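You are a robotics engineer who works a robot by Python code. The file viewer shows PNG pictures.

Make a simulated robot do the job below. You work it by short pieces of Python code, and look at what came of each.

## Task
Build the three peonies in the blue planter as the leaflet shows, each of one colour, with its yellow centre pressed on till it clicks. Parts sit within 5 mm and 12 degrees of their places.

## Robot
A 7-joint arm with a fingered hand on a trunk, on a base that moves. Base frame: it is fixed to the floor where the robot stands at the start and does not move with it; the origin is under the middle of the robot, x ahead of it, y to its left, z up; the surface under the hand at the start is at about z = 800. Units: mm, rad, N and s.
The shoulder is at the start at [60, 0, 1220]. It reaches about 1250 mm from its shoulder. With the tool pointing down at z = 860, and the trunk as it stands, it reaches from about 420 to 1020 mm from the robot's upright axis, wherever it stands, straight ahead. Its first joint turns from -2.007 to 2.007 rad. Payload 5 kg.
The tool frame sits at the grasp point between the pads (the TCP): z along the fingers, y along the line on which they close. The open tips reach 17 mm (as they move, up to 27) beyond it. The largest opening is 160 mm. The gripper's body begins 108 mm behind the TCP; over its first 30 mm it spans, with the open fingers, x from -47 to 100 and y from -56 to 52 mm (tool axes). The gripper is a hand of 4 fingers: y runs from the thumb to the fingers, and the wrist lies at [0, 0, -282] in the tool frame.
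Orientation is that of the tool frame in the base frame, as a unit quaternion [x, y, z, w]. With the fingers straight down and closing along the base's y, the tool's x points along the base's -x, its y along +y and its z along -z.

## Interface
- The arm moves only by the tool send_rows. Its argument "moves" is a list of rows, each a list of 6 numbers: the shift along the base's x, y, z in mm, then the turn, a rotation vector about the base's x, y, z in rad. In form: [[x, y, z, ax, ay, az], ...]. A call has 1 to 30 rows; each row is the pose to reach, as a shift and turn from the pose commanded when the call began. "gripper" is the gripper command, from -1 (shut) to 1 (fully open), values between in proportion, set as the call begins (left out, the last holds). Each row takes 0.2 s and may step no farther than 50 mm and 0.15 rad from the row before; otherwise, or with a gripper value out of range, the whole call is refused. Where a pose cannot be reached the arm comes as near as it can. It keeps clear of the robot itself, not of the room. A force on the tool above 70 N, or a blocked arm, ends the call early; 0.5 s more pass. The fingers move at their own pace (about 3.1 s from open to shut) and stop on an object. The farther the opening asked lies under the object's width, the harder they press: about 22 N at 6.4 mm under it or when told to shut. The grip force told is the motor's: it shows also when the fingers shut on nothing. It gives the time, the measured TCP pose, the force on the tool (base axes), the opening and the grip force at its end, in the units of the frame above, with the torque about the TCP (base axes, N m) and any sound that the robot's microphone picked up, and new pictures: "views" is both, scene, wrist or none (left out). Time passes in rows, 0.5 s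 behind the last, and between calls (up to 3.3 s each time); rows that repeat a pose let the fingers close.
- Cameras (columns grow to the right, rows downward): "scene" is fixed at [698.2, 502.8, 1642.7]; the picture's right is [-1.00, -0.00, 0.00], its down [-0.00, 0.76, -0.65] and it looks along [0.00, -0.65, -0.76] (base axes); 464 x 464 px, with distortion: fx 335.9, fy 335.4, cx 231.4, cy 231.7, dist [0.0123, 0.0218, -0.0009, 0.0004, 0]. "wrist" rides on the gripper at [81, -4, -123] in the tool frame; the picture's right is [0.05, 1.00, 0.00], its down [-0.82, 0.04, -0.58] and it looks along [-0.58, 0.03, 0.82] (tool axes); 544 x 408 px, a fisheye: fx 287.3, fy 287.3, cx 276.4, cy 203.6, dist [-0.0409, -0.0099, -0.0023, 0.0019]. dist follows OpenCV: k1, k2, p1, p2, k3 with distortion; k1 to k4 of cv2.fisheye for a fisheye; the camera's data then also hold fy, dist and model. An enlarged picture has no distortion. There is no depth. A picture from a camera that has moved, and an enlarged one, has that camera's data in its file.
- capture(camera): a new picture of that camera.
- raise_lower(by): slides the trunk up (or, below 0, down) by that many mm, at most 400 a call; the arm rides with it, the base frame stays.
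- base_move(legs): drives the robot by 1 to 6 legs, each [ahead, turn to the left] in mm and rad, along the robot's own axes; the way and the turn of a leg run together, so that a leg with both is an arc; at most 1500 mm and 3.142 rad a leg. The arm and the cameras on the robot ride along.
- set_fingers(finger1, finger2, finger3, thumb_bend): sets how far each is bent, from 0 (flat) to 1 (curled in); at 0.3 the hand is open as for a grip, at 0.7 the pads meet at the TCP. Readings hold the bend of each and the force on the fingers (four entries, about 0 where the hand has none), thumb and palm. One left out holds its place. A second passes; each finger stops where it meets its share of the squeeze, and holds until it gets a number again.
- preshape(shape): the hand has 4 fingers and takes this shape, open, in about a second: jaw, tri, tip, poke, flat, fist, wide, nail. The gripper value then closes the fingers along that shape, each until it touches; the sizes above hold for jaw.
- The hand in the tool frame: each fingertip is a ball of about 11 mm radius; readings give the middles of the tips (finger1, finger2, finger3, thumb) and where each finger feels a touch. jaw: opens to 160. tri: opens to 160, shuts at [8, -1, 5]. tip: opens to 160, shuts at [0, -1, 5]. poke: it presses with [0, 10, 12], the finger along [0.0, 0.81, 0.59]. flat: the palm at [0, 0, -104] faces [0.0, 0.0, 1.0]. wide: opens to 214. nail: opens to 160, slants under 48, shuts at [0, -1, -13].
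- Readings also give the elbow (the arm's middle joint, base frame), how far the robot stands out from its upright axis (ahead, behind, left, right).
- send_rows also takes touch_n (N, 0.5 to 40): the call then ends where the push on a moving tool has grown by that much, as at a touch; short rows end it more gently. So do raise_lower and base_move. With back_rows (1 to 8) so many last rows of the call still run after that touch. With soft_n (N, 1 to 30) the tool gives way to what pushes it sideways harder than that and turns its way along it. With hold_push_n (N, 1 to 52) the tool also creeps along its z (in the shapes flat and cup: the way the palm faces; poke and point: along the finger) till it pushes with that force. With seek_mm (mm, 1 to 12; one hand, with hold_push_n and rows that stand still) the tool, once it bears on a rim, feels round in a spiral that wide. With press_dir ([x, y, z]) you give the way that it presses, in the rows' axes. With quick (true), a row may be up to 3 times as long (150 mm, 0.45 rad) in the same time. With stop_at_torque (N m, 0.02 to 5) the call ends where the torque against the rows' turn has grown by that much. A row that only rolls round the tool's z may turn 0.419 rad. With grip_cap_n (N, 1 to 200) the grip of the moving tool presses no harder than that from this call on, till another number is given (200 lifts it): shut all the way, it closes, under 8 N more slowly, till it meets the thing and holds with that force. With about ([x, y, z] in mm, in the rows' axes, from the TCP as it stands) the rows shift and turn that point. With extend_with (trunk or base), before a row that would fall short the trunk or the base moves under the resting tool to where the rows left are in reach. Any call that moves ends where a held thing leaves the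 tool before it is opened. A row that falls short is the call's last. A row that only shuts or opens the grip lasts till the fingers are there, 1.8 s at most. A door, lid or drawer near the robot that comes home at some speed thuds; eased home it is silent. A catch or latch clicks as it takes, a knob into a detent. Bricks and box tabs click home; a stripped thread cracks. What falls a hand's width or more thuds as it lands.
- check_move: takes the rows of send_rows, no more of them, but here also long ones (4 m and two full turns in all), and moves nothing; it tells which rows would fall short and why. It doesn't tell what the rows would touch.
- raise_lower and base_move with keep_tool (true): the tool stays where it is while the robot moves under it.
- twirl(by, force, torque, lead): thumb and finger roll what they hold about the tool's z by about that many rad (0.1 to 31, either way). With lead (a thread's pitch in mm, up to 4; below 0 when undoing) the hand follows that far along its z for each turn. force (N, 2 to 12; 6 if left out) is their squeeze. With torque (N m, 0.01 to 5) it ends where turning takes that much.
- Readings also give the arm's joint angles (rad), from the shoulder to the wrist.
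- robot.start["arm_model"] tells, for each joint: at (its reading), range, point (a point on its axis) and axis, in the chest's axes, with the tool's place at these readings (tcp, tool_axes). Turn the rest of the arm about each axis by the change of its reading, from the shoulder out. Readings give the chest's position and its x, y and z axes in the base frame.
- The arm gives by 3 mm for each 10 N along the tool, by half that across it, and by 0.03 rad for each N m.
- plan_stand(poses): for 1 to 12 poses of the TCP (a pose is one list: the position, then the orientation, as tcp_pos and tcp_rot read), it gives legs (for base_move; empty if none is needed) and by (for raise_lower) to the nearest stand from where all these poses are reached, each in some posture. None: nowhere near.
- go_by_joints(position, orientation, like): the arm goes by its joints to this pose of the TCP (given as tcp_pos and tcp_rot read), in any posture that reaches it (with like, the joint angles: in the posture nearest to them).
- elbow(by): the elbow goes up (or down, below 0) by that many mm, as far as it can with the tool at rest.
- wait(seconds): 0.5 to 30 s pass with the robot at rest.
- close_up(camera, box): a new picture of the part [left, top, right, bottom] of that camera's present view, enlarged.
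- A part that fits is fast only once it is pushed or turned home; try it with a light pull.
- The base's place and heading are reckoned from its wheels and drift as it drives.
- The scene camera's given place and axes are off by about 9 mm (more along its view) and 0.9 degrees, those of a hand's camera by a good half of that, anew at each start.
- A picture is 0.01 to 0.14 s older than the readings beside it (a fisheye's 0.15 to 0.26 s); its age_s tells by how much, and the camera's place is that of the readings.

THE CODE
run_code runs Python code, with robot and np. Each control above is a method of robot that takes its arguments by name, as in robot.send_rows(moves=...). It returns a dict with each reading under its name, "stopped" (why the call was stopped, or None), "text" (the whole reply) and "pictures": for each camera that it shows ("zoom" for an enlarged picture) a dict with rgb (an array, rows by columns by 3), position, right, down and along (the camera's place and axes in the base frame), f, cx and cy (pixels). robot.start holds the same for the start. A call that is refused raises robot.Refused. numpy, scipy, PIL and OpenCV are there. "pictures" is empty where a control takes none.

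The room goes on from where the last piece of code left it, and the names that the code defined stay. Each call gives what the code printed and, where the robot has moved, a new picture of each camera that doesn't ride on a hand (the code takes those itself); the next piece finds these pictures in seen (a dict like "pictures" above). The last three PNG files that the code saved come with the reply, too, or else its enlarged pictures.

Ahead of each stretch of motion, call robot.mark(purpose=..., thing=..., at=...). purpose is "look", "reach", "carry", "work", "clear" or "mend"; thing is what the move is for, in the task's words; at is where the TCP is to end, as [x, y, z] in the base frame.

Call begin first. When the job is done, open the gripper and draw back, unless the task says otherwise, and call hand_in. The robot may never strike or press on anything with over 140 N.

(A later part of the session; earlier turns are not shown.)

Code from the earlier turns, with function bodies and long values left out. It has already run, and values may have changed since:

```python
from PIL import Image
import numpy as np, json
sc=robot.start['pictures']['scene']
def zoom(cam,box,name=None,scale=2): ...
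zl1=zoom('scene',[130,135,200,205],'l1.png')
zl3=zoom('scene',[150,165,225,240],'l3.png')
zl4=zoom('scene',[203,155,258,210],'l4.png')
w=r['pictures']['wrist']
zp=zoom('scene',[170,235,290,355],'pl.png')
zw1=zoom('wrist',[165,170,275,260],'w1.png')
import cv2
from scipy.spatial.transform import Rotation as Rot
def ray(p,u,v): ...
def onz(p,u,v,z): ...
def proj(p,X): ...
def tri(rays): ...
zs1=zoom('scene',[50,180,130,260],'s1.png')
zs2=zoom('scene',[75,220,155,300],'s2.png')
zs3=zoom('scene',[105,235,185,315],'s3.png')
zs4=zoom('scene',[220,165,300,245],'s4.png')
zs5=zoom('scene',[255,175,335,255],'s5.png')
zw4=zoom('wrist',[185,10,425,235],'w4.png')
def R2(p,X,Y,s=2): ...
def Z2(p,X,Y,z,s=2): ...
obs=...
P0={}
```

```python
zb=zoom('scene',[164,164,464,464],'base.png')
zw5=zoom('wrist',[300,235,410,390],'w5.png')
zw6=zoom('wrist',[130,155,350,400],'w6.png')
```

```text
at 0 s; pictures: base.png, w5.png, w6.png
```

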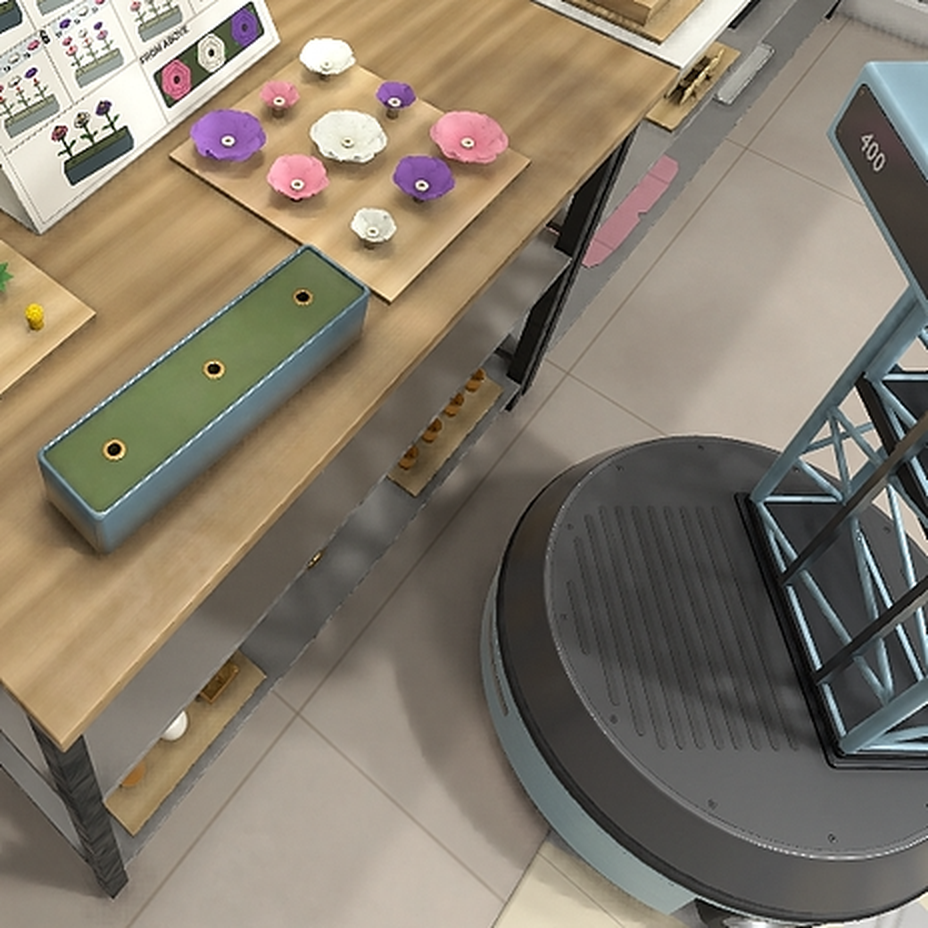

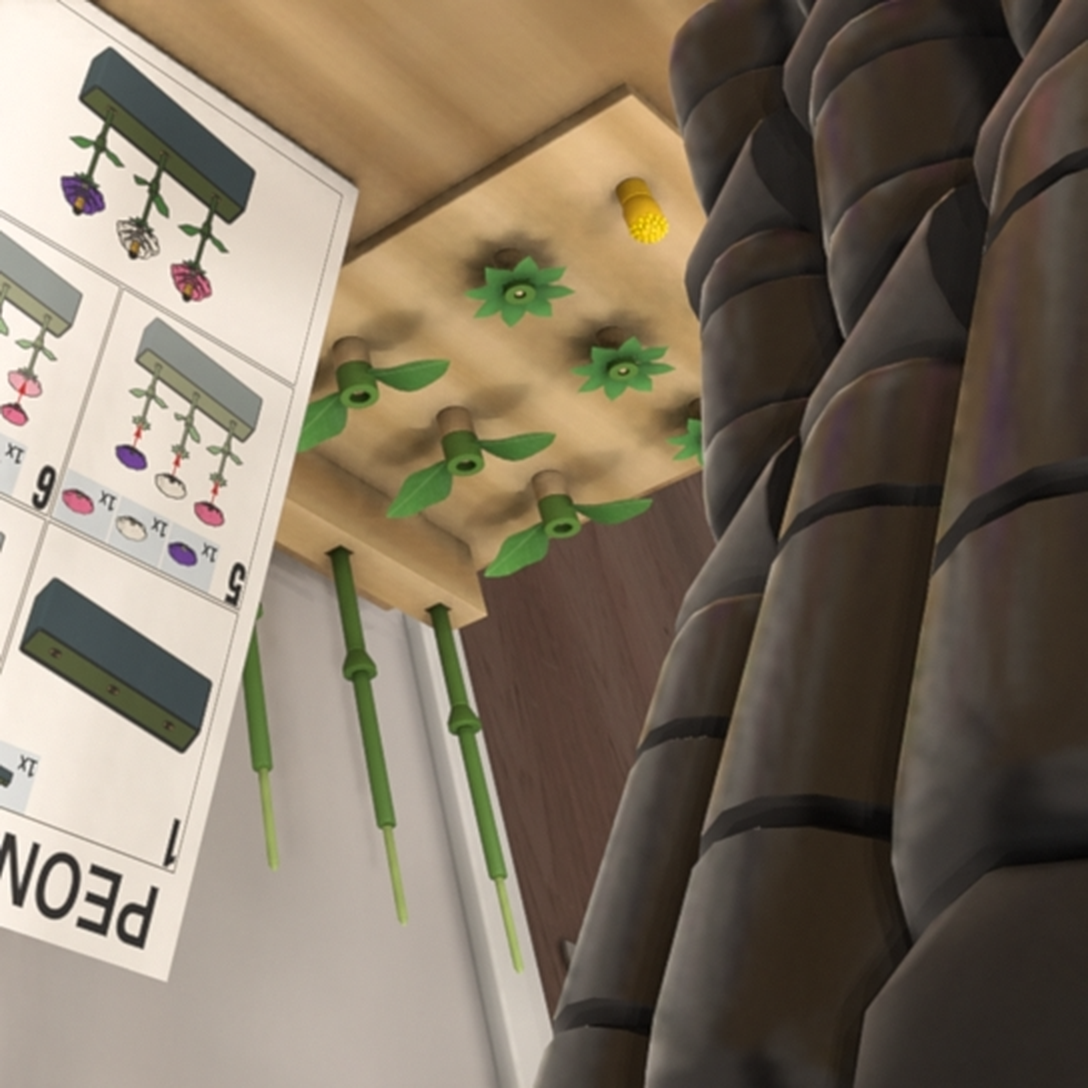

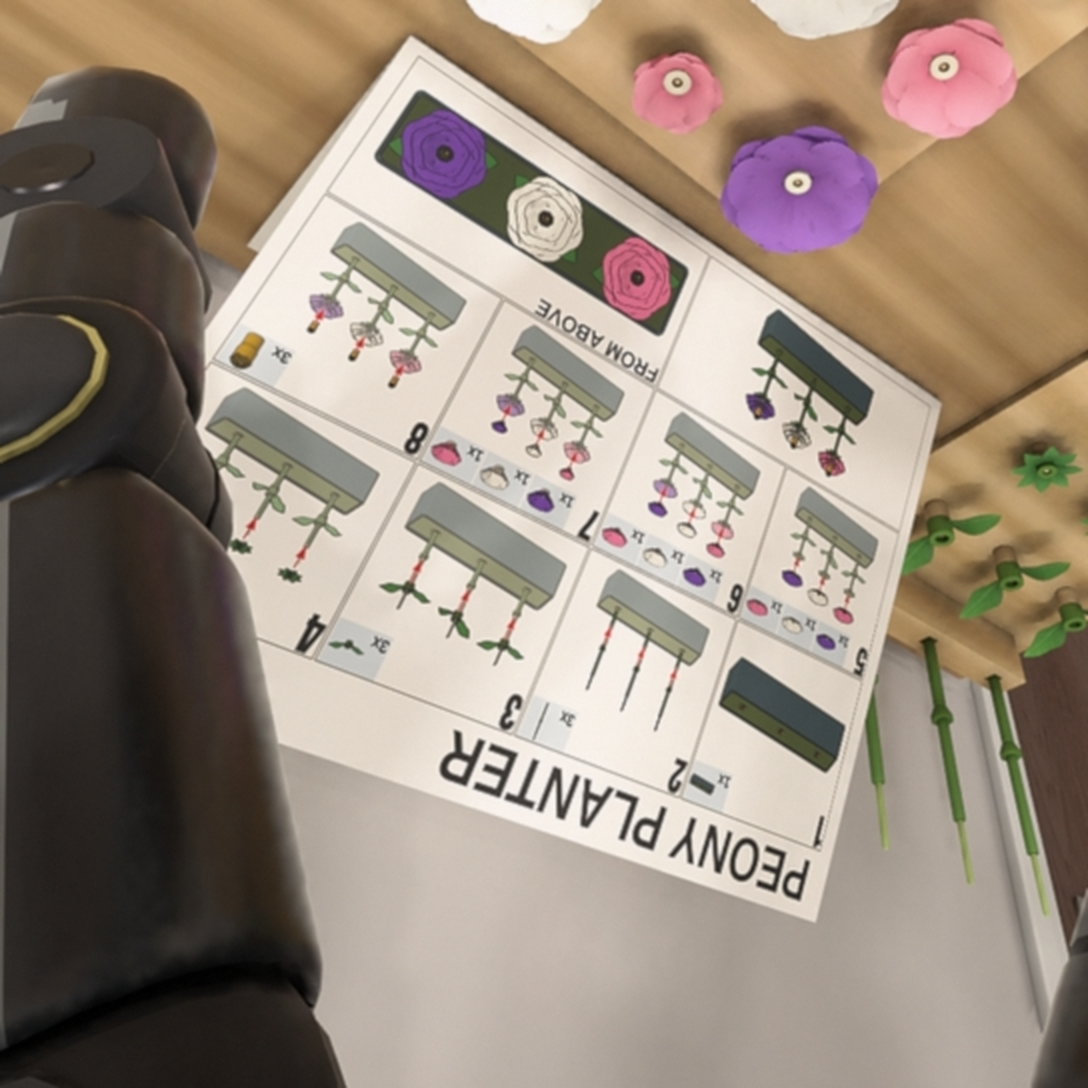

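```python
from scipy.optimize import least_squares
obs.update({
'pin1':[(zs1,73,386),(zw5,519,972)],
'pin2':[(zs1,395,200),(zw5,404,923)],
'pin3':[(zs1,691,31),(zw5,275,869)],
'leaf1':[(zs2,223,562),(zw5,562,526)],
'leaf2':[(zs2,499,366),(zw5,466,464)],
'leaf3':[(zs2,753,186),(zw5,359,395)],
'sep2':[(zs3,381,401),(zw5,622,371)],
'sep3':[(zs3,635,207),(zw5,519,294)],
'bc':[(zp,188,232),(zw5,628,91)],
'c2':[(zb,390,300),(zw4,932,650)],
'lfTL':[(zl1,0,279),(zw5,167,981)],
'lfBL':[(zl3,327,920),(zw5,358,187)],
'lfBR':[(zl4,851,378),(zw6,413,36)],
})
def corr(p,x):
    q=dict(p); R=Rot.from_rotvec(x[3:6]).as_matrix()
    q['position']=np.array(p['position'])+x[:3]
    for k in('right','down','along'): q[k]=R@np.array(p[k])
    return q
names=list(obs)
def isw(p): return p['position'][2]<1500
def res(x):
    cs,cw=x[:6],x[6:12]; Pn=dict(zip(names,x[12:].reshape(-1,3))); r=[]
    for k in names:
        for p,X,Y in obs[k]:
            q=corr(p,cw if isw(p) else cs)
            r+=list((proj(q,Pn[k])-np.array([(X+.5)/2-.5,(Y+.5)/2-.5]))/0.7)
    r+=list(cs[:3]/6)+list(cs[3:]/0.01)+list(cw[:3]/3)+list(cw[3:]/0.006)
    for g in [('Lpink','Lwhite','Lpurple'),('Mpink','Mwhite','Mpurple'),('Spink','Swhite','Spurple'),('pin1','pin2','pin3'),('leaf1','leaf2','leaf3'),('sep2','sep3'),('c1','c2','bc'),('lfBL','lfBR')]:
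        for a in g[1:]: r.append((Pn[a][2]-Pn[g[0]][2])/0.5)
    return np.array(r)
x0=np.concatenate([np.zeros(12)]+[tri([R2(*a) for a in obs[k]])[0] for k in names])
s=least_squares(res,x0)
print(s.cost,s.x[:3],np.degrees(s.x[3:6]),s.x[6:9],np.degrees(s.x[9:12]))
P0=dict(zip(names,s.x[12:].reshape(-1,3)))
for k in names: print(k,P0[k])
cs0=s.x[:6].copy(); cw0=s.x[6:12].copy()
zh=zoom('scene',[280,80,360,160],'h.png')
T=Rot.from_quat(robot.start['tcp_rot']).as_matrix(); tips=np.array(robot.start['tcp_pos'])+np.array(robot.start['fingertips'])@T.T
print(proj(zh,tips)*2+.5, proj(corr(zh,cs0),tips)*2+.5)
```

```text
7.87229988681562 [-0.27 -2.89  6.38] [-1.03 -0.18  0.32] [ 0.07  0.72 -1.59] [ 0.12 -0.29 -0.08]
Lpink [ 425.97 -329.16  840.4 ]
Mpurple [ 484.48 -263.54  840.88]
Swhite [ 543.1  -198.22  841.  ]
Spurple [ 499.42 -394.84  840.94]
Lwhite [ 558.07 -329.27  840.43]
Mpink [ 616.46 -263.85  840.97]
Mwhite [ 572.73 -460.3   840.82]
Spink [ 631.51 -395.07  841.04]
Lpurple [ 689.95 -330.01  840.53]
c1 [ 352.48 -323.32  819.03]
pin1 [1168.   -126.12 1021.44]
pin2 [1113.31 -189.16 1021.42]
pin3 [1058.3  -252.13 1021.33]
leaf1 [1105.02  -71.08  849.61]
leaf2 [1050.19 -134.26  849.7 ]
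leaf3 [ 995.55 -197.67  849.47]
sep2 [980.07 -73.07 842.38]
sep3 [ 925.21 -136.07  842.33]
bc [ 819.65 -108.81  818.67]
c2 [ 529.16 -125.59  819.25]
lfTL [ 999.05 -305.92 1075.4 ]
lfBL [ 886.38 -211.98  817.49]
lfBR [ 624.38 -531.18  817.6 ]
[[505.51 679.14]
 [373.81 678.93]
 [244.42 678.84]
 [269.66 269.86]] [[523.68 785.68]
 [392.61 785.38]
 [263.87 785.21]
 [288.75 378.02]]
at 0 s; pictures: h.png
```

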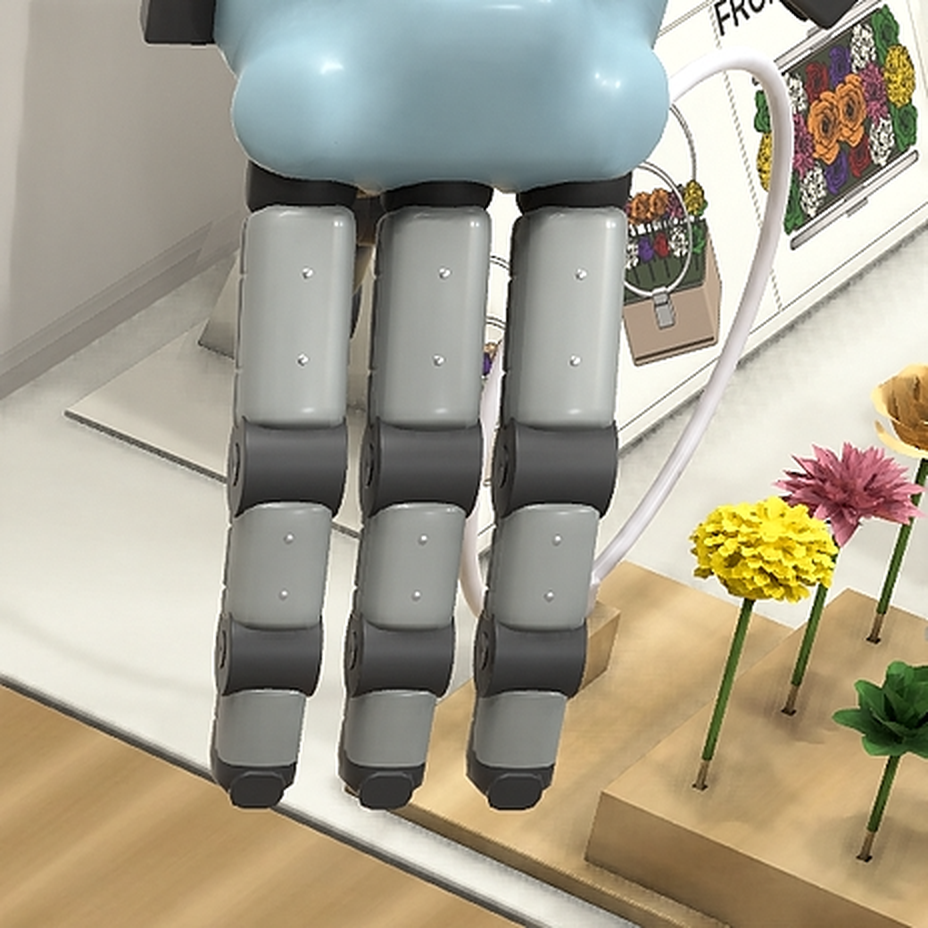

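```python
C=lambda p: corr(p,cs0)
e1=Z2(C(zb),63,738,808); e2=Z2(C(zb),678,70,808)
ud=(e1-e2)/np.linalg.norm(e1-e2); vd=np.array([ud[1],-ud[0],0]); print(e1,e2,np.degrees(np.arctan2(ud[1],ud[0])),'v edge',e1@vd,'u',e1@ud,e2@ud)
print('legs',Z2(C(zb),113,897,0),Z2(C(zb),510,410,0), Z2(C(zb),113,897,0)@vd, Z2(C(zb),510,410,0)@vd)
for z in (150,250,300):
    print(z,[ (Z2(C(zb),*a,z)[:2].round(), round(np.linalg.norm(Z2(C(zb),*a,z)[:2]))) for a in [(482,640),(500,570),(560,475),(690,437),(560,835),(680,915)]])
for z in (870,):
    H=[Z2(C(zp),*a,z) for a in [(234,566),(481,366),(701,188)]]; print(H,[ (h@ud,h@vd) for h in H], np.degrees(np.arctan2(*(H[0]-H[2])[[1,0]])))
for k in P0: print(k, round(P0[k]@ud),round(P0[k]@vd),round(P0[k][2]))
for a,b in [('pin1','pin3'),('Swhite','Lpink'),('Lpurple','Mwhite')]:
    d=P0[a]-P0[b]; print(a,b,np.degrees(np.arctan2(d[1],d[0])),np.linalg.norm(d))
# rectify leaflet plane
BL,BR,TL=P0['lfBL'],P0['lfBR'],P0['lfTL']
ex=(BR-BL)/np.linalg.norm(BR-BL); ey=TL-BL; print(ey@ex); ey-=ex*(ey@ex); ey/=np.linalg.norm(ey)
def rect(p,x0,x1,y0,y1,s):
    xs=np.arange(x0,x1,1/s); ys=np.arange(y1,y0,-1/s)
    G=BL+xs[None,:,None]*ex+ys[:,None,None]*ey
    uv=proj(p,G.reshape(-1,3)).reshape(len(ys),len(xs),2).astype(np.float32)
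    return cv2.remap(p['rgb'],uv[...,0],uv[...,1],cv2.INTER_CUBIC)
Image.fromarray(rect(corr(zw1,cw0),200,413,10,100,6)).save('top.png')
```

```text
[813.28 272.67 808.  ] [ 137.55 -491.42  808.  ] 48.51137703193155 v edge 428.58566370872904 u 743.0269751299707 -276.9944770929293
legs [836.92 249.88   0.  ] [ 172.88 -500.72    0.  ] 461.38529676054566 461.21795853798324
150 [(array([327., -38.]), 329), (array([ 284., -139.]), 316), (array([ 163., -293.]), 336), (array([ -60., -362.]), 367), (array([269., 202.]), 336), (array([143., 285.]), 319)]
250 [(array([352.,  -2.]), 352), (array([312., -96.]), 326), (array([ 199., -240.]), 312), (array([  -9., -304.]), 305), (array([297., 222.]), 371), (array([180., 299.]), 349)]
300 [(array([364.,  16.]), 365), (array([326., -75.]), 334), (array([ 217., -214.]), 305), (array([  16., -276.]), 276), (array([312., 232.]), 388), (array([198., 306.]), 365)]
[array([785.11,  67.19, 870.  ]), array([703.01, -12.69, 870.  ]), array([621.04, -92.38, 870.  ])] [(np.float64(570.4448450317064), np.float64(543.606013415832)), (np.float64(456.2236255634516), np.float64(535.0226780819166)), (np.float64(342.22517012874084), np.float64(526.4117894558387))] 44.20281423762495
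Lpink 36 537 840
Mpurple 124 538 841
Swhite 211 538 841
Spurple 35 636 841
Lwhite 123 636 840
Mpink 211 637 841
Mwhite 35 734 841
Spink 122 735 841
Lpurple 210 735 841
c1 -9 478 819
pin1 679 958 1021
pin2 596 959 1021
pin3 512 960 1021
leaf1 679 875 850
leaf2 595 876 850
leaf3 511 877 849
sep2 595 783 842
sep3 511 783 842
bc 461 686 819
c2 256 480 819
lfTL 433 951 1075
lfBL 428 804 817
lfBR 16 820 818
pin1 pin3 48.95974649392899 167.07472710221992
Swhite Lpink 48.187662067723636 175.68609266288829
Lpurple Mwhite 48.02411603494644 175.25634098926224
1.1996128151011698
at 0 s; pictures: top.png
```

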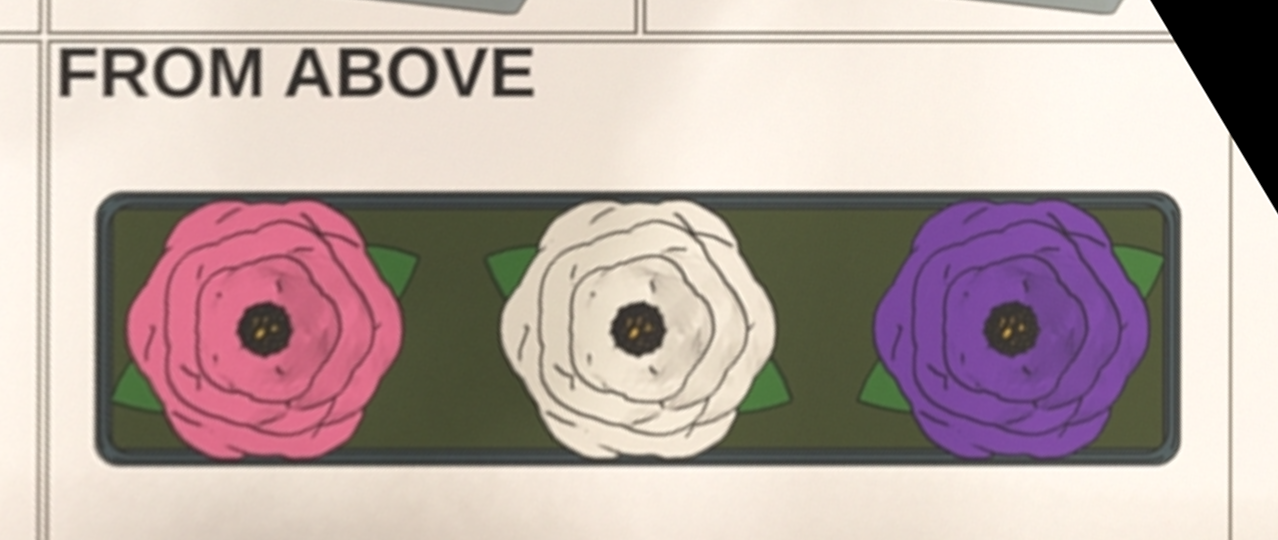

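```python
print('bin',onz(corr(w,cw0),530,222,100), onz(corr(w,cw0),530,222,100)@ud, onz(corr(w,cw0),530,222,100)@vd)
def Rdown(yaw):  # yaw 0: default orientation; camera looks along heading yaw
    return (Rot.from_euler('z',yaw,degrees=True)*Rot.from_quat([0,1,0,0]))
poses=[list(P0['pin1']+[0,0,-50])+list(Rdown(-41).as_quat()),list(P0['pin1']+[0,0,30])+list(Rdown(-41).as_quat()),list(P0['Mwhite'])+list(Rdown(-86).as_quat()),list(P0['Lpink'])+list(Rdown(-86).as_quat()),[703,-12,1000]+list(Rdown(-41).as_quat())]
print(robot.plan_stand(poses=[[float(a) for a in p] for p in poses])['text'])
zz=zoom('wrist',[340,0,544,260],'w7.png',1.5)
```

```text
bin [1292.71 1663.13  100.  ] 2102.2128161580313 -133.42350444163648
legs: [[0.0, 0.675], [480.2, 0.0], [0.0, -0.675]]
by: 0.0
at 0 s; pictures: scene, w7.png
```

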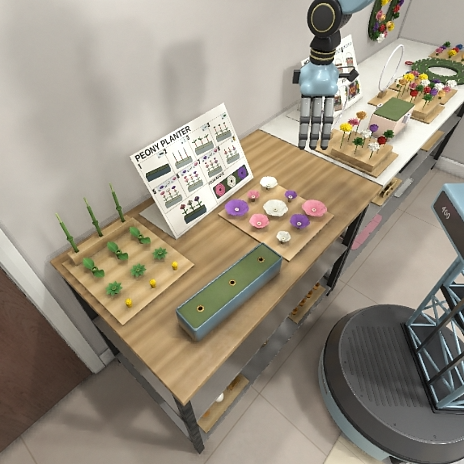

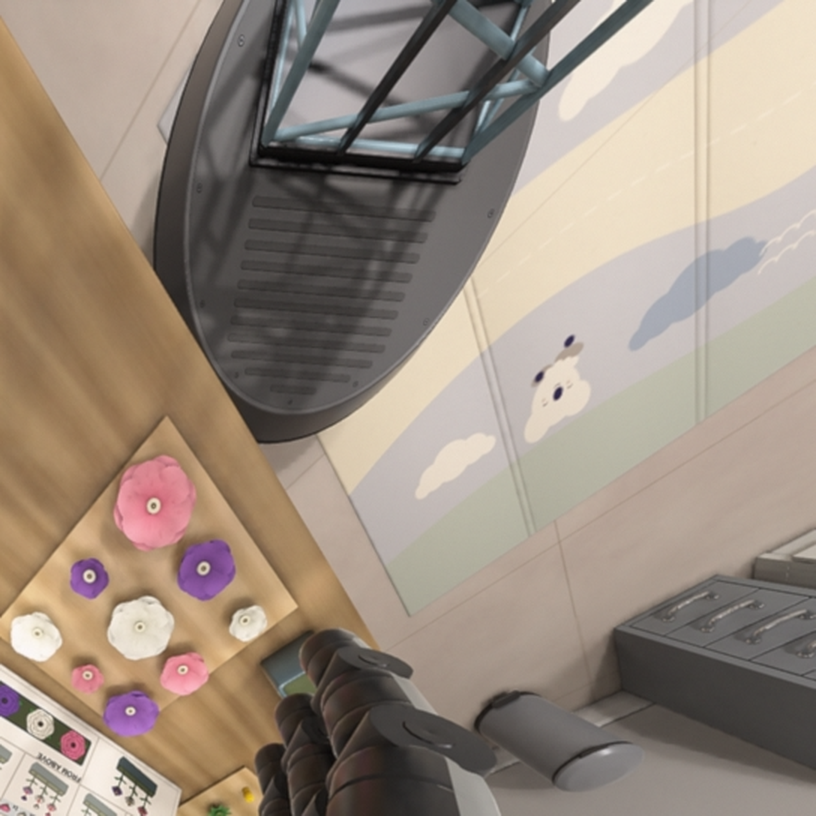

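```python
robot.mark(purpose='reach',thing='stems on the parts board, from a stand in front of the planter',at=[580,-250,1125])
r=robot.base_move(legs=[[0,0.74],[475,0],[0,-1.27]])
print(r['text'])
```

```text
clock: 8.2
tcp_pos: [584.3, -240.9, 1123.7]
tcp_rot: [0.256, 0.967, 0.0, -0.002]
contact_force: [-0.1, -0.6, -0.3]
wrist_torque: [0.0, 0.0, 0.0]
gripper_width: 160.0
gripper_force: 0.0
shape: jaw
bend: [0.3, 0.3, 0.3, 0.3]
finger forces: [0.1, 0.0, 0.1, 0.1, 0.0, 0.0]
fingertips: [[30.1, 90.3, 5.5], [-0.1, 89.9, 6.1], [-30.1, 90.6, 5.9], [-0.5, -92.7, 4.1]]
joint angles: [1.101, 0.302, 0.412, 2.026, -0.154, 0.833, -2.173]
elbow: [409.4, 106.7, 1684.4]
trunk travel left (down, up): [-575.0, 415.0]
robot x, y, heading: [352.9, 326.0, -0.517]
stands out: [551.0, 309.0, 350.0, 483.0]
chest position: [363.9, 312.4, 1222.5]
chest axes: [[0.87, -0.4928, -0.014], [0.4928, 0.8701, 0.0001], [0.0121, -0.0069, 0.9999]]
at 8 s; pictures: scene
```

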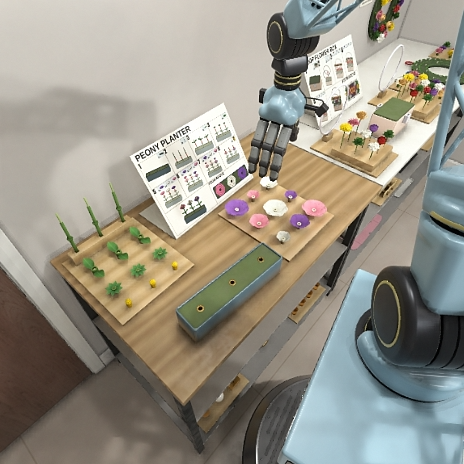

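```python
from scipy.ndimage import map_coordinates, gaussian_filter
S={'r':r}
def camM(p): return np.array([p['right'],p['down'],p['along']],float).T
def ortho(M):
    U,_,V=np.linalg.svd(M); return U@V
def cal(p,x):
    q=dict(p); M=ortho(camM(p)); q['position']=np.array(p['position'])+M@x[:3]
    M2=M@Rot.from_rotvec(x[3:6]).as_matrix()
    q['right'],q['down'],q['along']=M2.T
    return q
def tolocal(p,x):
    M=ortho(camM(p)); return np.concatenate([M.T@x[:3],M.T@x[3:]])
CAL={'scene':tolocal(sc,cs0),'wrist':tolocal(w,cw0)}
def K(p): return cal(p,CAL[p['cam']])
def grab(cam):
    p=robot.capture(camera=cam)['pictures'][cam]; p['cam']=cam; return p
def zat(full,X,half=None):
    cam=full['cam']; u,v=proj(K(full),X)
    W,H=(464,464) if cam=='scene' else (544,408)
    if half is None: half=39 if cam=='scene' else 46
    u=min(max(u,half),W-half); v=min(max(v,half),H-half)
    z=robot.close_up(camera=cam,box=[int(round(u-half)),int(round(v-half)),int(round(u-half))+2*half,int(round(v-half))+2*half])['pictures']['zoom']
    z['cam']=cam; return z
def save(p,name,s=2):
    a=p['rgb'] if isinstance(p,dict) else p
    im=Image.fromarray(a); im.resize((int(im.width*s),int(im.height*s)),Image.LANCZOS).save(name)
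def topview(p,c,half,s):
    xs=np.arange(-half,half+1e-6,1/s)
    G=np.array(c,float)+xs[None,:,None]*np.array([1,0,0.])+xs[::-1,None,None]*np.array([0,1,0.])
    uv=proj(K(p),G.reshape(-1,3)).reshape(len(xs),len(xs),2).astype(np.float32)
    return cv2.remap(p['rgb'],uv[...,0],uv[...,1],cv2.INTER_CUBIC)
wf=grab('wrist'); sf=grab('scene')
save(wf,'w.png')
P=dict(P0)
P.update({'h1':np.array([785.1,67.2,870]),'h2':np.array([703,-12.7,870]),'h3':np.array([621,-92.4,870])})
for k in ['h1','h2','h3','Lpink','Swhite','Mpink']: print(k,proj(K(wf),P[k]))
```

```text
h1 [487.33 134.85]
h2 [445.89 104.94]
h3 [386.59  70.21]
Lpink [169.07  23.96]
Swhite [290.41  45.28]
Mpink [271.77 108.72]
at 8 s; pictures: w.png
```

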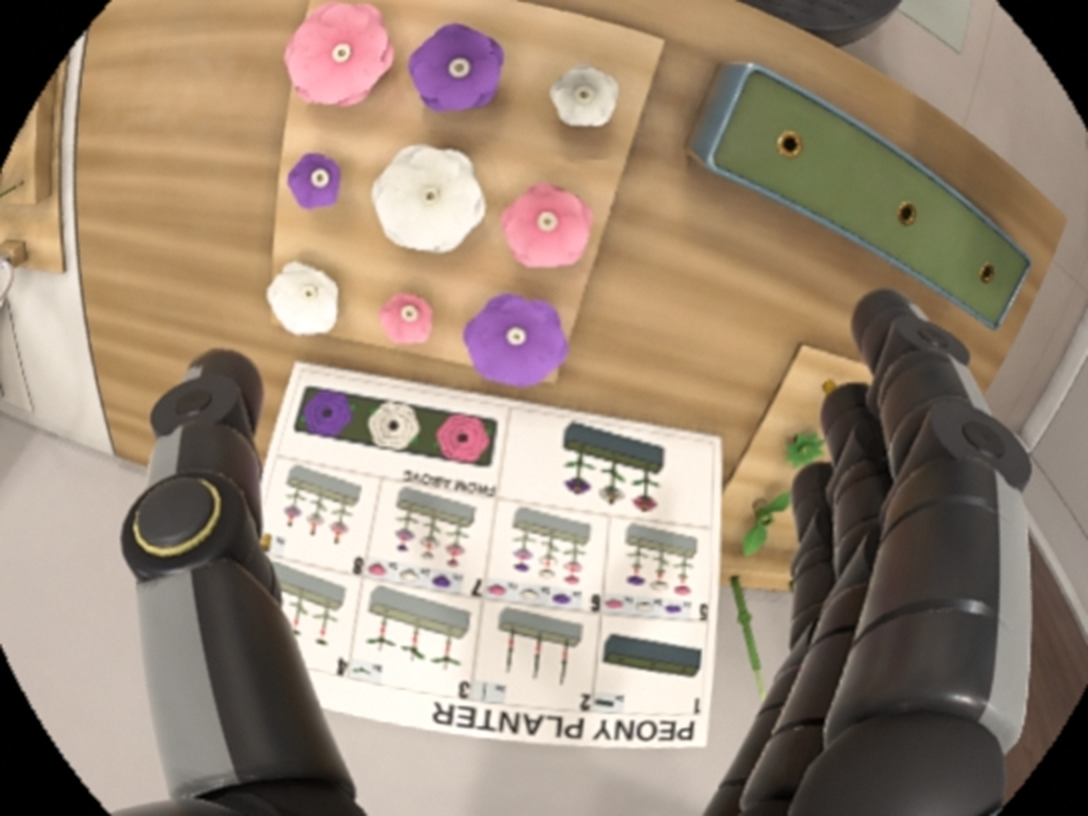

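```python
def symcenter(img,s,rmin,rmax,search,c0=None):
    # centre about which the picture is most radially symmetric in the ring rmin..rmax (mm); returns offset (x,y) mm
    I=gaussian_filter(img.astype(float),(0.12*s,0.12*s,0)); n=I.shape[0]; m=(n-1)/2
    rr=np.arange(rmin,rmax,0.25); th=np.linspace(0,2*np.pi,48,endpoint=False)
    dx=rr[:,None]*np.cos(th); dy=rr[:,None]*np.sin(th)
    def sc_(c):
        v=np.stack([map_coordinates(I[...,k],[m-(c[1]+dy)*s,m+(c[0]+dx)*s],order=1,mode='nearest') for k in range(3)],-1)
        g=np.diff(v,axis=0).mean(1)
        return -(g**2).sum()
    c0=np.zeros(2) if c0 is None else np.array(c0,float)
    g=np.arange(-search,search+.01,0.7)
    best=min(((sc_(c0+[a,b]),a,b) for a in g for b in g))
    from scipy.optimize import minimize
    c=c0+best[1:]
    o=minimize(sc_,c,method='Nelder-Mead',options=dict(xatol=0.01,fatol=1e-3,initial_simplex=[c,c+[.4,0],c+[0,.4]]))
    return o.x,-o.fun
def findc(p,X,rmin,rmax,search,half=None,s=6):
    half=half or (search+rmax+2)
    im=topview(p,X,half,s); c,q=symcenter(im,s,rmin,rmax,search)
    Y=np.array(X,float)+[c[0],c[1],0]
    vis=topview(p,Y,rmax+4,100/(rmax+4)).copy(); m=vis.shape[0]//2
    cv2.drawMarker(vis,(m,m),(255,0,0),cv2.MARKER_CROSS,10,1); cv2.circle(vis,(m,m),int(rmax*100/(rmax+4)),(0,255,255),1)
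    return proj(K(p),Y),Y,vis[:200,:200]
def montage(ims,name,cols=6):
    h=max(i.shape[0] for i in ims);w_=max(i.shape[1] for i in ims)
    rows=(len(ims)+cols-1)//cols; M=np.zeros((rows*h,cols*w_,3),np.uint8)
    for i,a in enumerate(ims): M[i//cols*h:i//cols*h+a.shape[0],i%cols*w_:i%cols*w_+a.shape[1]]=a
    Image.fromarray(M).save(name)
OBS=[]
def addobs(name,p,uv,view,sig=1.0): OBS.append(dict(name=name,p={k:v for k,v in p.items() if k!='rgb'},uv=np.array(uv,float),view=view,sig=sig))
hubs=['Lpink','Mpurple','Swhite','Spurple','Lwhite','Mpink','Mwhite','Spink','Lpurple']
ims=[];tmp=[]
for k in hubs+['h1','h2','h3']:
    z=zat(wf,P[k]); uv,Y,vis=findc(z,P[k],2.0 if k in hubs else 5,9.5 if k in hubs else 11,12 if k in hubs else 22); ims.append(vis); tmp.append((k,z,uv,'v1')); print(k,Y-P[k])
for z in (zs1,zs2,zs3,zs4,zs5,zp,zb,zl1,zl3,zl4): z['cam']='scene'
for k in hubs+['h1','h2','h3']:
    z=zat(sf,P[k]) if k not in('Mwhite','Spink','Spurple') else zs4
    uv,Y,vis=findc(z,P[k],2.0 if k in hubs else 5,9.5 if k in hubs else 11,3); ims.append(vis); tmp.append((k,z,uv,'s')); print(k,Y-P[k])
montage(ims,'m.png')
```

```text
Lpink [4.79 0.1  0.  ]
Mpurple [4.5  0.33 0.  ]
Swhite [4.   0.72 0.  ]
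Spurple [5.11 0.46 0.  ]
Lwhite [4.92 0.47 0.  ]
Mpink [4.66 0.95 0.  ]
Mwhite [5.97 0.31 0.  ]
Spink [5.35 0.9  0.  ]
Lpurple [5.58 1.45 0.  ]
h1 [ 8.85 15.5   0.  ]
h2 [ 8.08 13.57  0.  ]
h3 [ 7.04 11.4   0.  ]
Lpink [-0.26  0.03  0.  ]
Mpurple [-0.17 -0.    0.  ]
Swhite [-0.21  0.05  0.  ]
Spurple [-0.13  0.42  0.  ]
Lwhite [-0.31 -0.53  0.  ]
Mpink [-0.08 -0.21  0.  ]
Mwhite [0.04 0.09 0.  ]
Spink [-0.22  0.16  0.  ]
Lpurple [-0.08 -0.28  0.  ]
h1 [0.25 0.18 0.  ]
h2 [0.04 0.05 0.  ]
h3 [-0.2  -0.21  0.  ]
at 8 s; pictures: m.png
```

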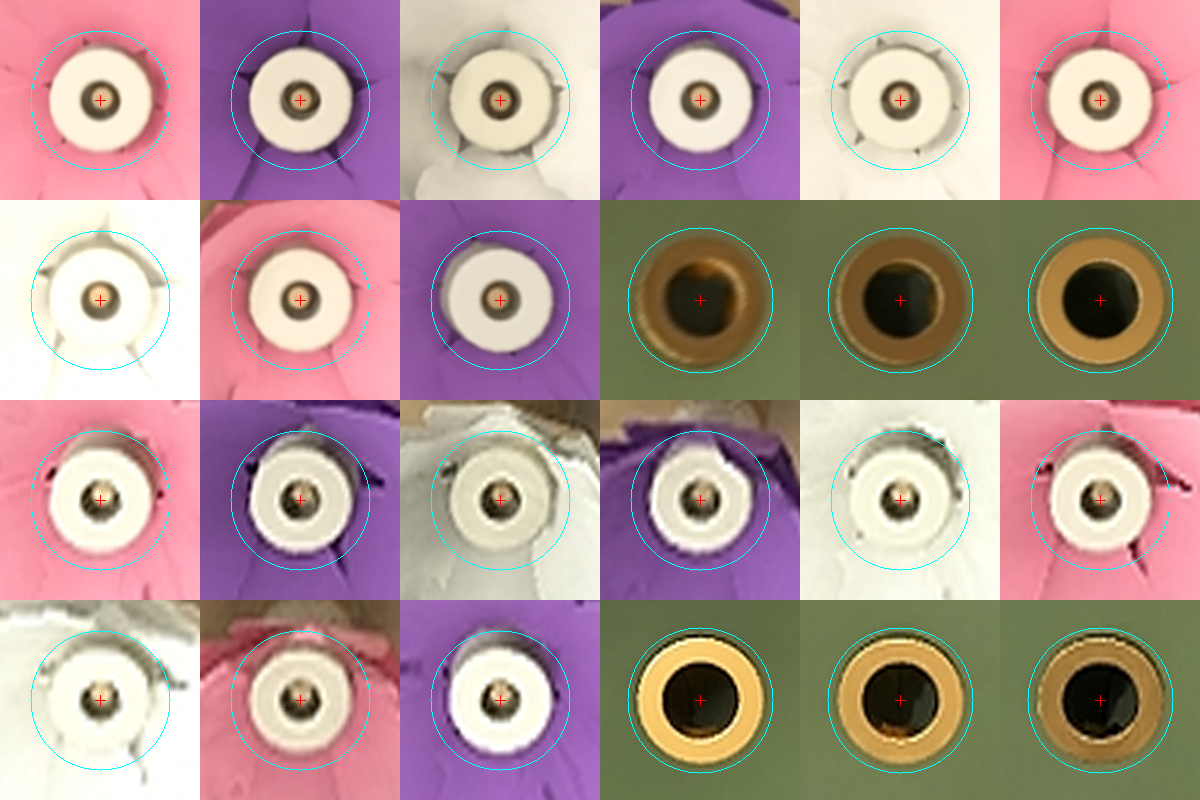

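```python
for k,z,uv,v in tmp: addobs(k,z,uv,v)
def pos(): return np.array(S['r']['tcp_pos'],float)
def rot(): return Rot.from_quat(S['r']['tcp_rot'])
def brief(r):
    keys=['clock','tcp_pos','tcp_rot','contact_force','wrist_torque','gripper_width','gripper_force','finger forces','fingertips']
    print(' | '.join(f"{k}:{r.get(k)}" for k in keys))
    known=('clock','tcp_pos','tcp_rot','contact_force','wrist_torque','gripper_width','gripper_force','finger forces','fingertips','shape','bend','joint angles','elbow','trunk travel','robot x','stands out','chest')
    ex=[l for l in r['text'].split('\n') if not l.startswith(known)]
    if ex or r['stopped']: print('   >>',r['stopped'],ex)
def path_rows(pts,R1=None,vmax=45,acc=14,blend=40,rot_span=(0,1),p0=None,R0=None):
    p0=pos() if p0 is None else p0; R0=rot() if R0 is None else R0
    W=[p0]+[np.array(p,float) for p in pts]
    dense=[W[0]]
    for i in range(1,len(W)-1):
        a,b,c=W[i-1],W[i],W[i+1]
        la,lc=np.linalg.norm(b-a),np.linalg.norm(c-b)
        bl=blend[i-1] if hasattr(blend,'__len__') else blend
        A=b+(a-b)/max(la,1e-6)*min(bl,la*(0.5 if i>1 else 0.95)); Cc=b+(c-b)/max(lc,1e-6)*min(bl,lc*(0.5 if i<len(W)-2 else 0.95))
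        for t in np.linspace(0,1,15): dense.append((1-t)**2*A+2*t*(1-t)*b+t*t*Cc)
    dense.append(W[-1]); dense=np.array(dense)
    sl=np.concatenate([[0],np.cumsum(np.linalg.norm(np.diff(dense,axis=0),axis=1))]); L=max(sl[-1],1e-6)
    rv=np.zeros(3) if R1 is None else (R1*R0.inv()).as_rotvec()
    for n in range(1,31):
        st=np.minimum(np.minimum((np.arange(n)+1)*acc,(n-np.arange(n))*acc),vmax).astype(float)
        if st.sum()<L and n<30: continue
        f=np.cumsum(st)/st.sum()
        g=np.clip((f-rot_span[0])/(rot_span[1]-rot_span[0]),0,1)
        if np.max(np.diff(np.concatenate([[0],g])))*np.linalg.norm(rv)<=0.14: break
    return [[float(x) for x in np.concatenate([[np.interp(fi*L,sl,dense[:,k])-p0[k] for k in range(3)],gi*rv])] for fi,gi in zip(f,g)]
def send(rows,quiet=False,**kw):
    r=robot.send_rows(moves=[[float(x) for x in a] for a in rows],**kw); S['r']=r
    if not quiet: brief(r)
    return r
def go(pts,R1=None,opening=None,vmax=45,acc=14,blend=40,rot_span=(0,1),quiet=False,**kw):
    if np.ndim(pts[0])==0: pts=[pts]
    rows=path_rows(pts,R1,vmax,acc,blend,rot_span)
    if opening is not None: kw['gripper']=float(opening/80-1)
    return send(rows,quiet=quiet,**kw)
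def mark(purpose,thing,at): robot.mark(purpose=purpose,thing=thing,at=[float(round(a,1)) for a in at])
def UV(u,v,z): return u*ud+v*vd+np.array([0,0,z])
rows=path_rows([UV(450,620,1110),UV(650,850,1080),UV(679,958,1050),UV(679,958,975)],Rdown(-41.5))
print(len(rows)); print(robot.check_move(moves=rows)['text'])
mark('reach','first stem',UV(679,958,975))
r=robot.preshape(shape='tip'); S['r']=r; brief(r); print(r['bend'])
r=go(UV(470,650,1110),Rdown(-35),opening=50)
print(r['joint angles'],r['elbow'],r['bend'])
wf=grab('wrist'); save(wf,'w.png')
```

```text
19
every row is in reach
fingertips at the last pose, as now bent (base frame): [[1204.0, -38.0, 969.0], [1226.0, -58.0, 969.0], [1249.0, -78.0, 969.0], [1106.0, -195.0, 971.0]]
clock:9.1 | tcp_pos:[584.3, -241.2, 1123.6] | tcp_rot:[0.256, 0.967, 0.0, -0.003] | contact_force:[0.6, 0.3, 0.2] | wrist_torque:[0.05, -0.03, -0.03] | gripper_width:160.0 | gripper_force:0.0 | finger forces:[0.0, 0.2, 0.0, 0.1, 0.0, 0.1] | fingertips:[[29.3, 122.6, -13.3], [-0.1, 89.9, 6.1], [-29.7, 123.8, -13.2], [0.2, -93.3, 3.6]]
[0.02, 0.3, 0.02, 0.26]
clock:12.1 | tcp_pos:[796.4, -77.9, 1109.9] | tcp_rot:[0.302, 0.953, -0.003, 0.001] | contact_force:[0.2, -0.4, 0.0] | wrist_torque:[0.02, -0.02, 0.0] | gripper_width:51.7 | gripper_force:0.1 | finger forces:[0.0, 0.1, 0.1, 0.0, 0.0, 0.0] | fingertips:[[30.2, 124.9, -15.1], [0.4, 34.4, 6.5], [-30.1, 125.0, -15.0], [-0.1, -38.1, 4.5]]
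   >> None ["joints allow a turn about the tool's z of: [5.76, -2.269]"]
[0.668, 0.278, 0.48, 2.107, -0.182, 0.778, -1.546] [487.5, 139.5, 1690.0] [0.01, 0.58, 0.01, 0.57]
at 12 s; pictures: scene, w.png
```

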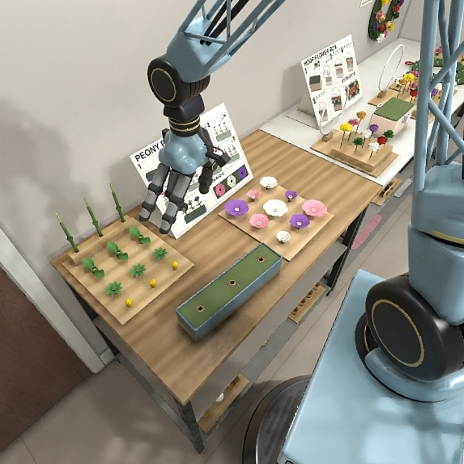

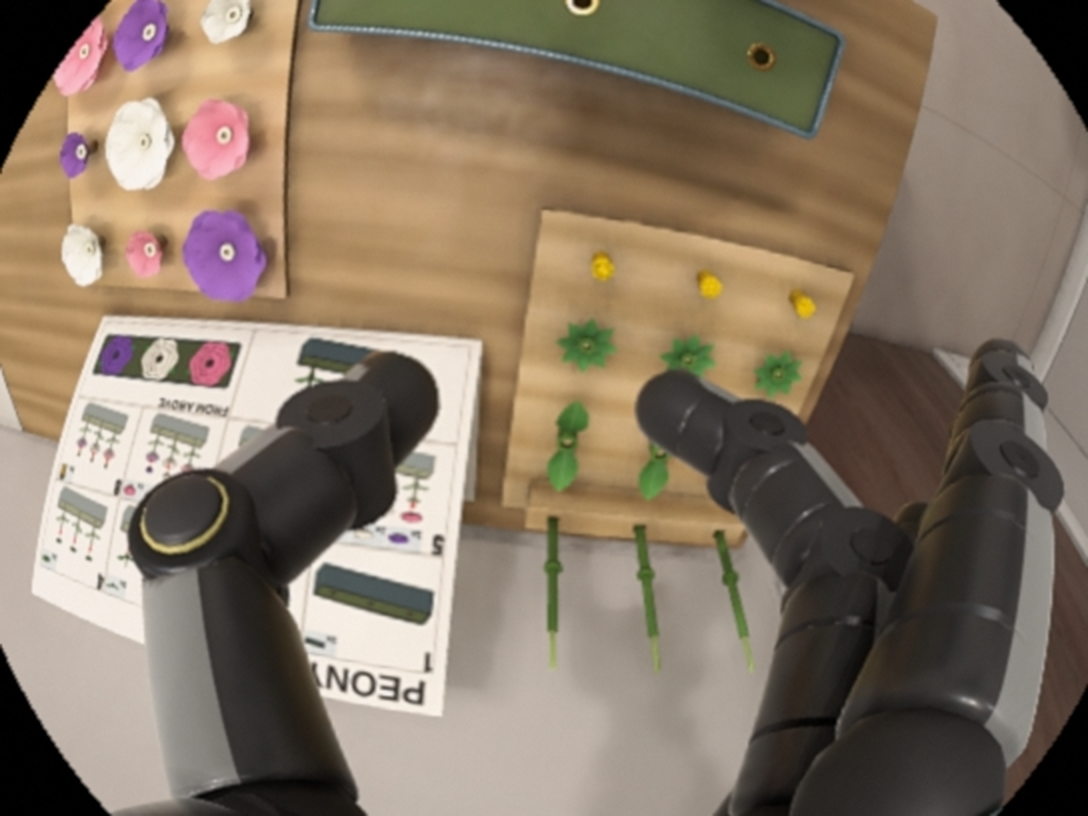

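```python
P['sep1']=2*P['sep2']-P['sep3']
for k in hubs: P[k]=P[k]+[3,0,0]
ims=[];tmp=[]
RR={'hub':(2,9.5),'h':(5,11),'sep':(2,8.5),'leaf':(4,10.5)}
def kind(k): return 'hub' if k in hubs else k.rstrip('123')
for k in ['Mpink','Lpurple','Spink','Lwhite','Mwhite','Spurple','h1','sep1','sep2','sep3','leaf3']:
    z=zat(wf,P[k]); uv,Y,vis=findc(z,P[k],*RR[kind(k)],14); ims.append(vis); tmp.append((k,z,uv,'v2')); print(k,Y-P[k])
for k,z in [('sep1',zs3),('sep2',zs3),('sep3',zs3),('leaf1',zs2),('leaf2',zs2),('leaf3',zs2)]:
    uv,Y,vis=findc(z,P[k],*RR[kind(k)],3); ims.append(vis); tmp.append((k,z,uv,'s')); print(k,Y-P[k])
montage(ims,'m.png')
zv2=zat(wf,P['pin2']-[0,0,70],60); save(zv2,'a.png')
zv2f=zoom('wrist',[150,120,400,300],'b.png'); zv2f['cam']='wrist'
```

```text
Mpink [2.6  6.93 0.  ]
Lpurple [2.53 7.22 0.  ]
Spink [2.78 7.59 0.  ]
Lwhite [2.51 6.8  0.  ]
Mwhite [3.23 7.38 0.  ]
Spurple [3.35 7.63 0.  ]
h1 [ 4.67 15.37  0.  ]
sep1 [3.81 7.37 0.  ]
sep2 [4.27 7.23 0.  ]
sep3 [4.44 7.08 0.  ]
leaf3 [4.61 7.71 0.  ]
sep1 [0.25 0.15 0.  ]
sep2 [0.08 0.02 0.  ]
sep3 [0.17 0.06 0.  ]
leaf1 [0.54 0.06 0.  ]
leaf2 [0.3  0.31 0.  ]
leaf3 [0.09 0.36 0.  ]
at 12 s; pictures: m.png, a.png, b.png
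```

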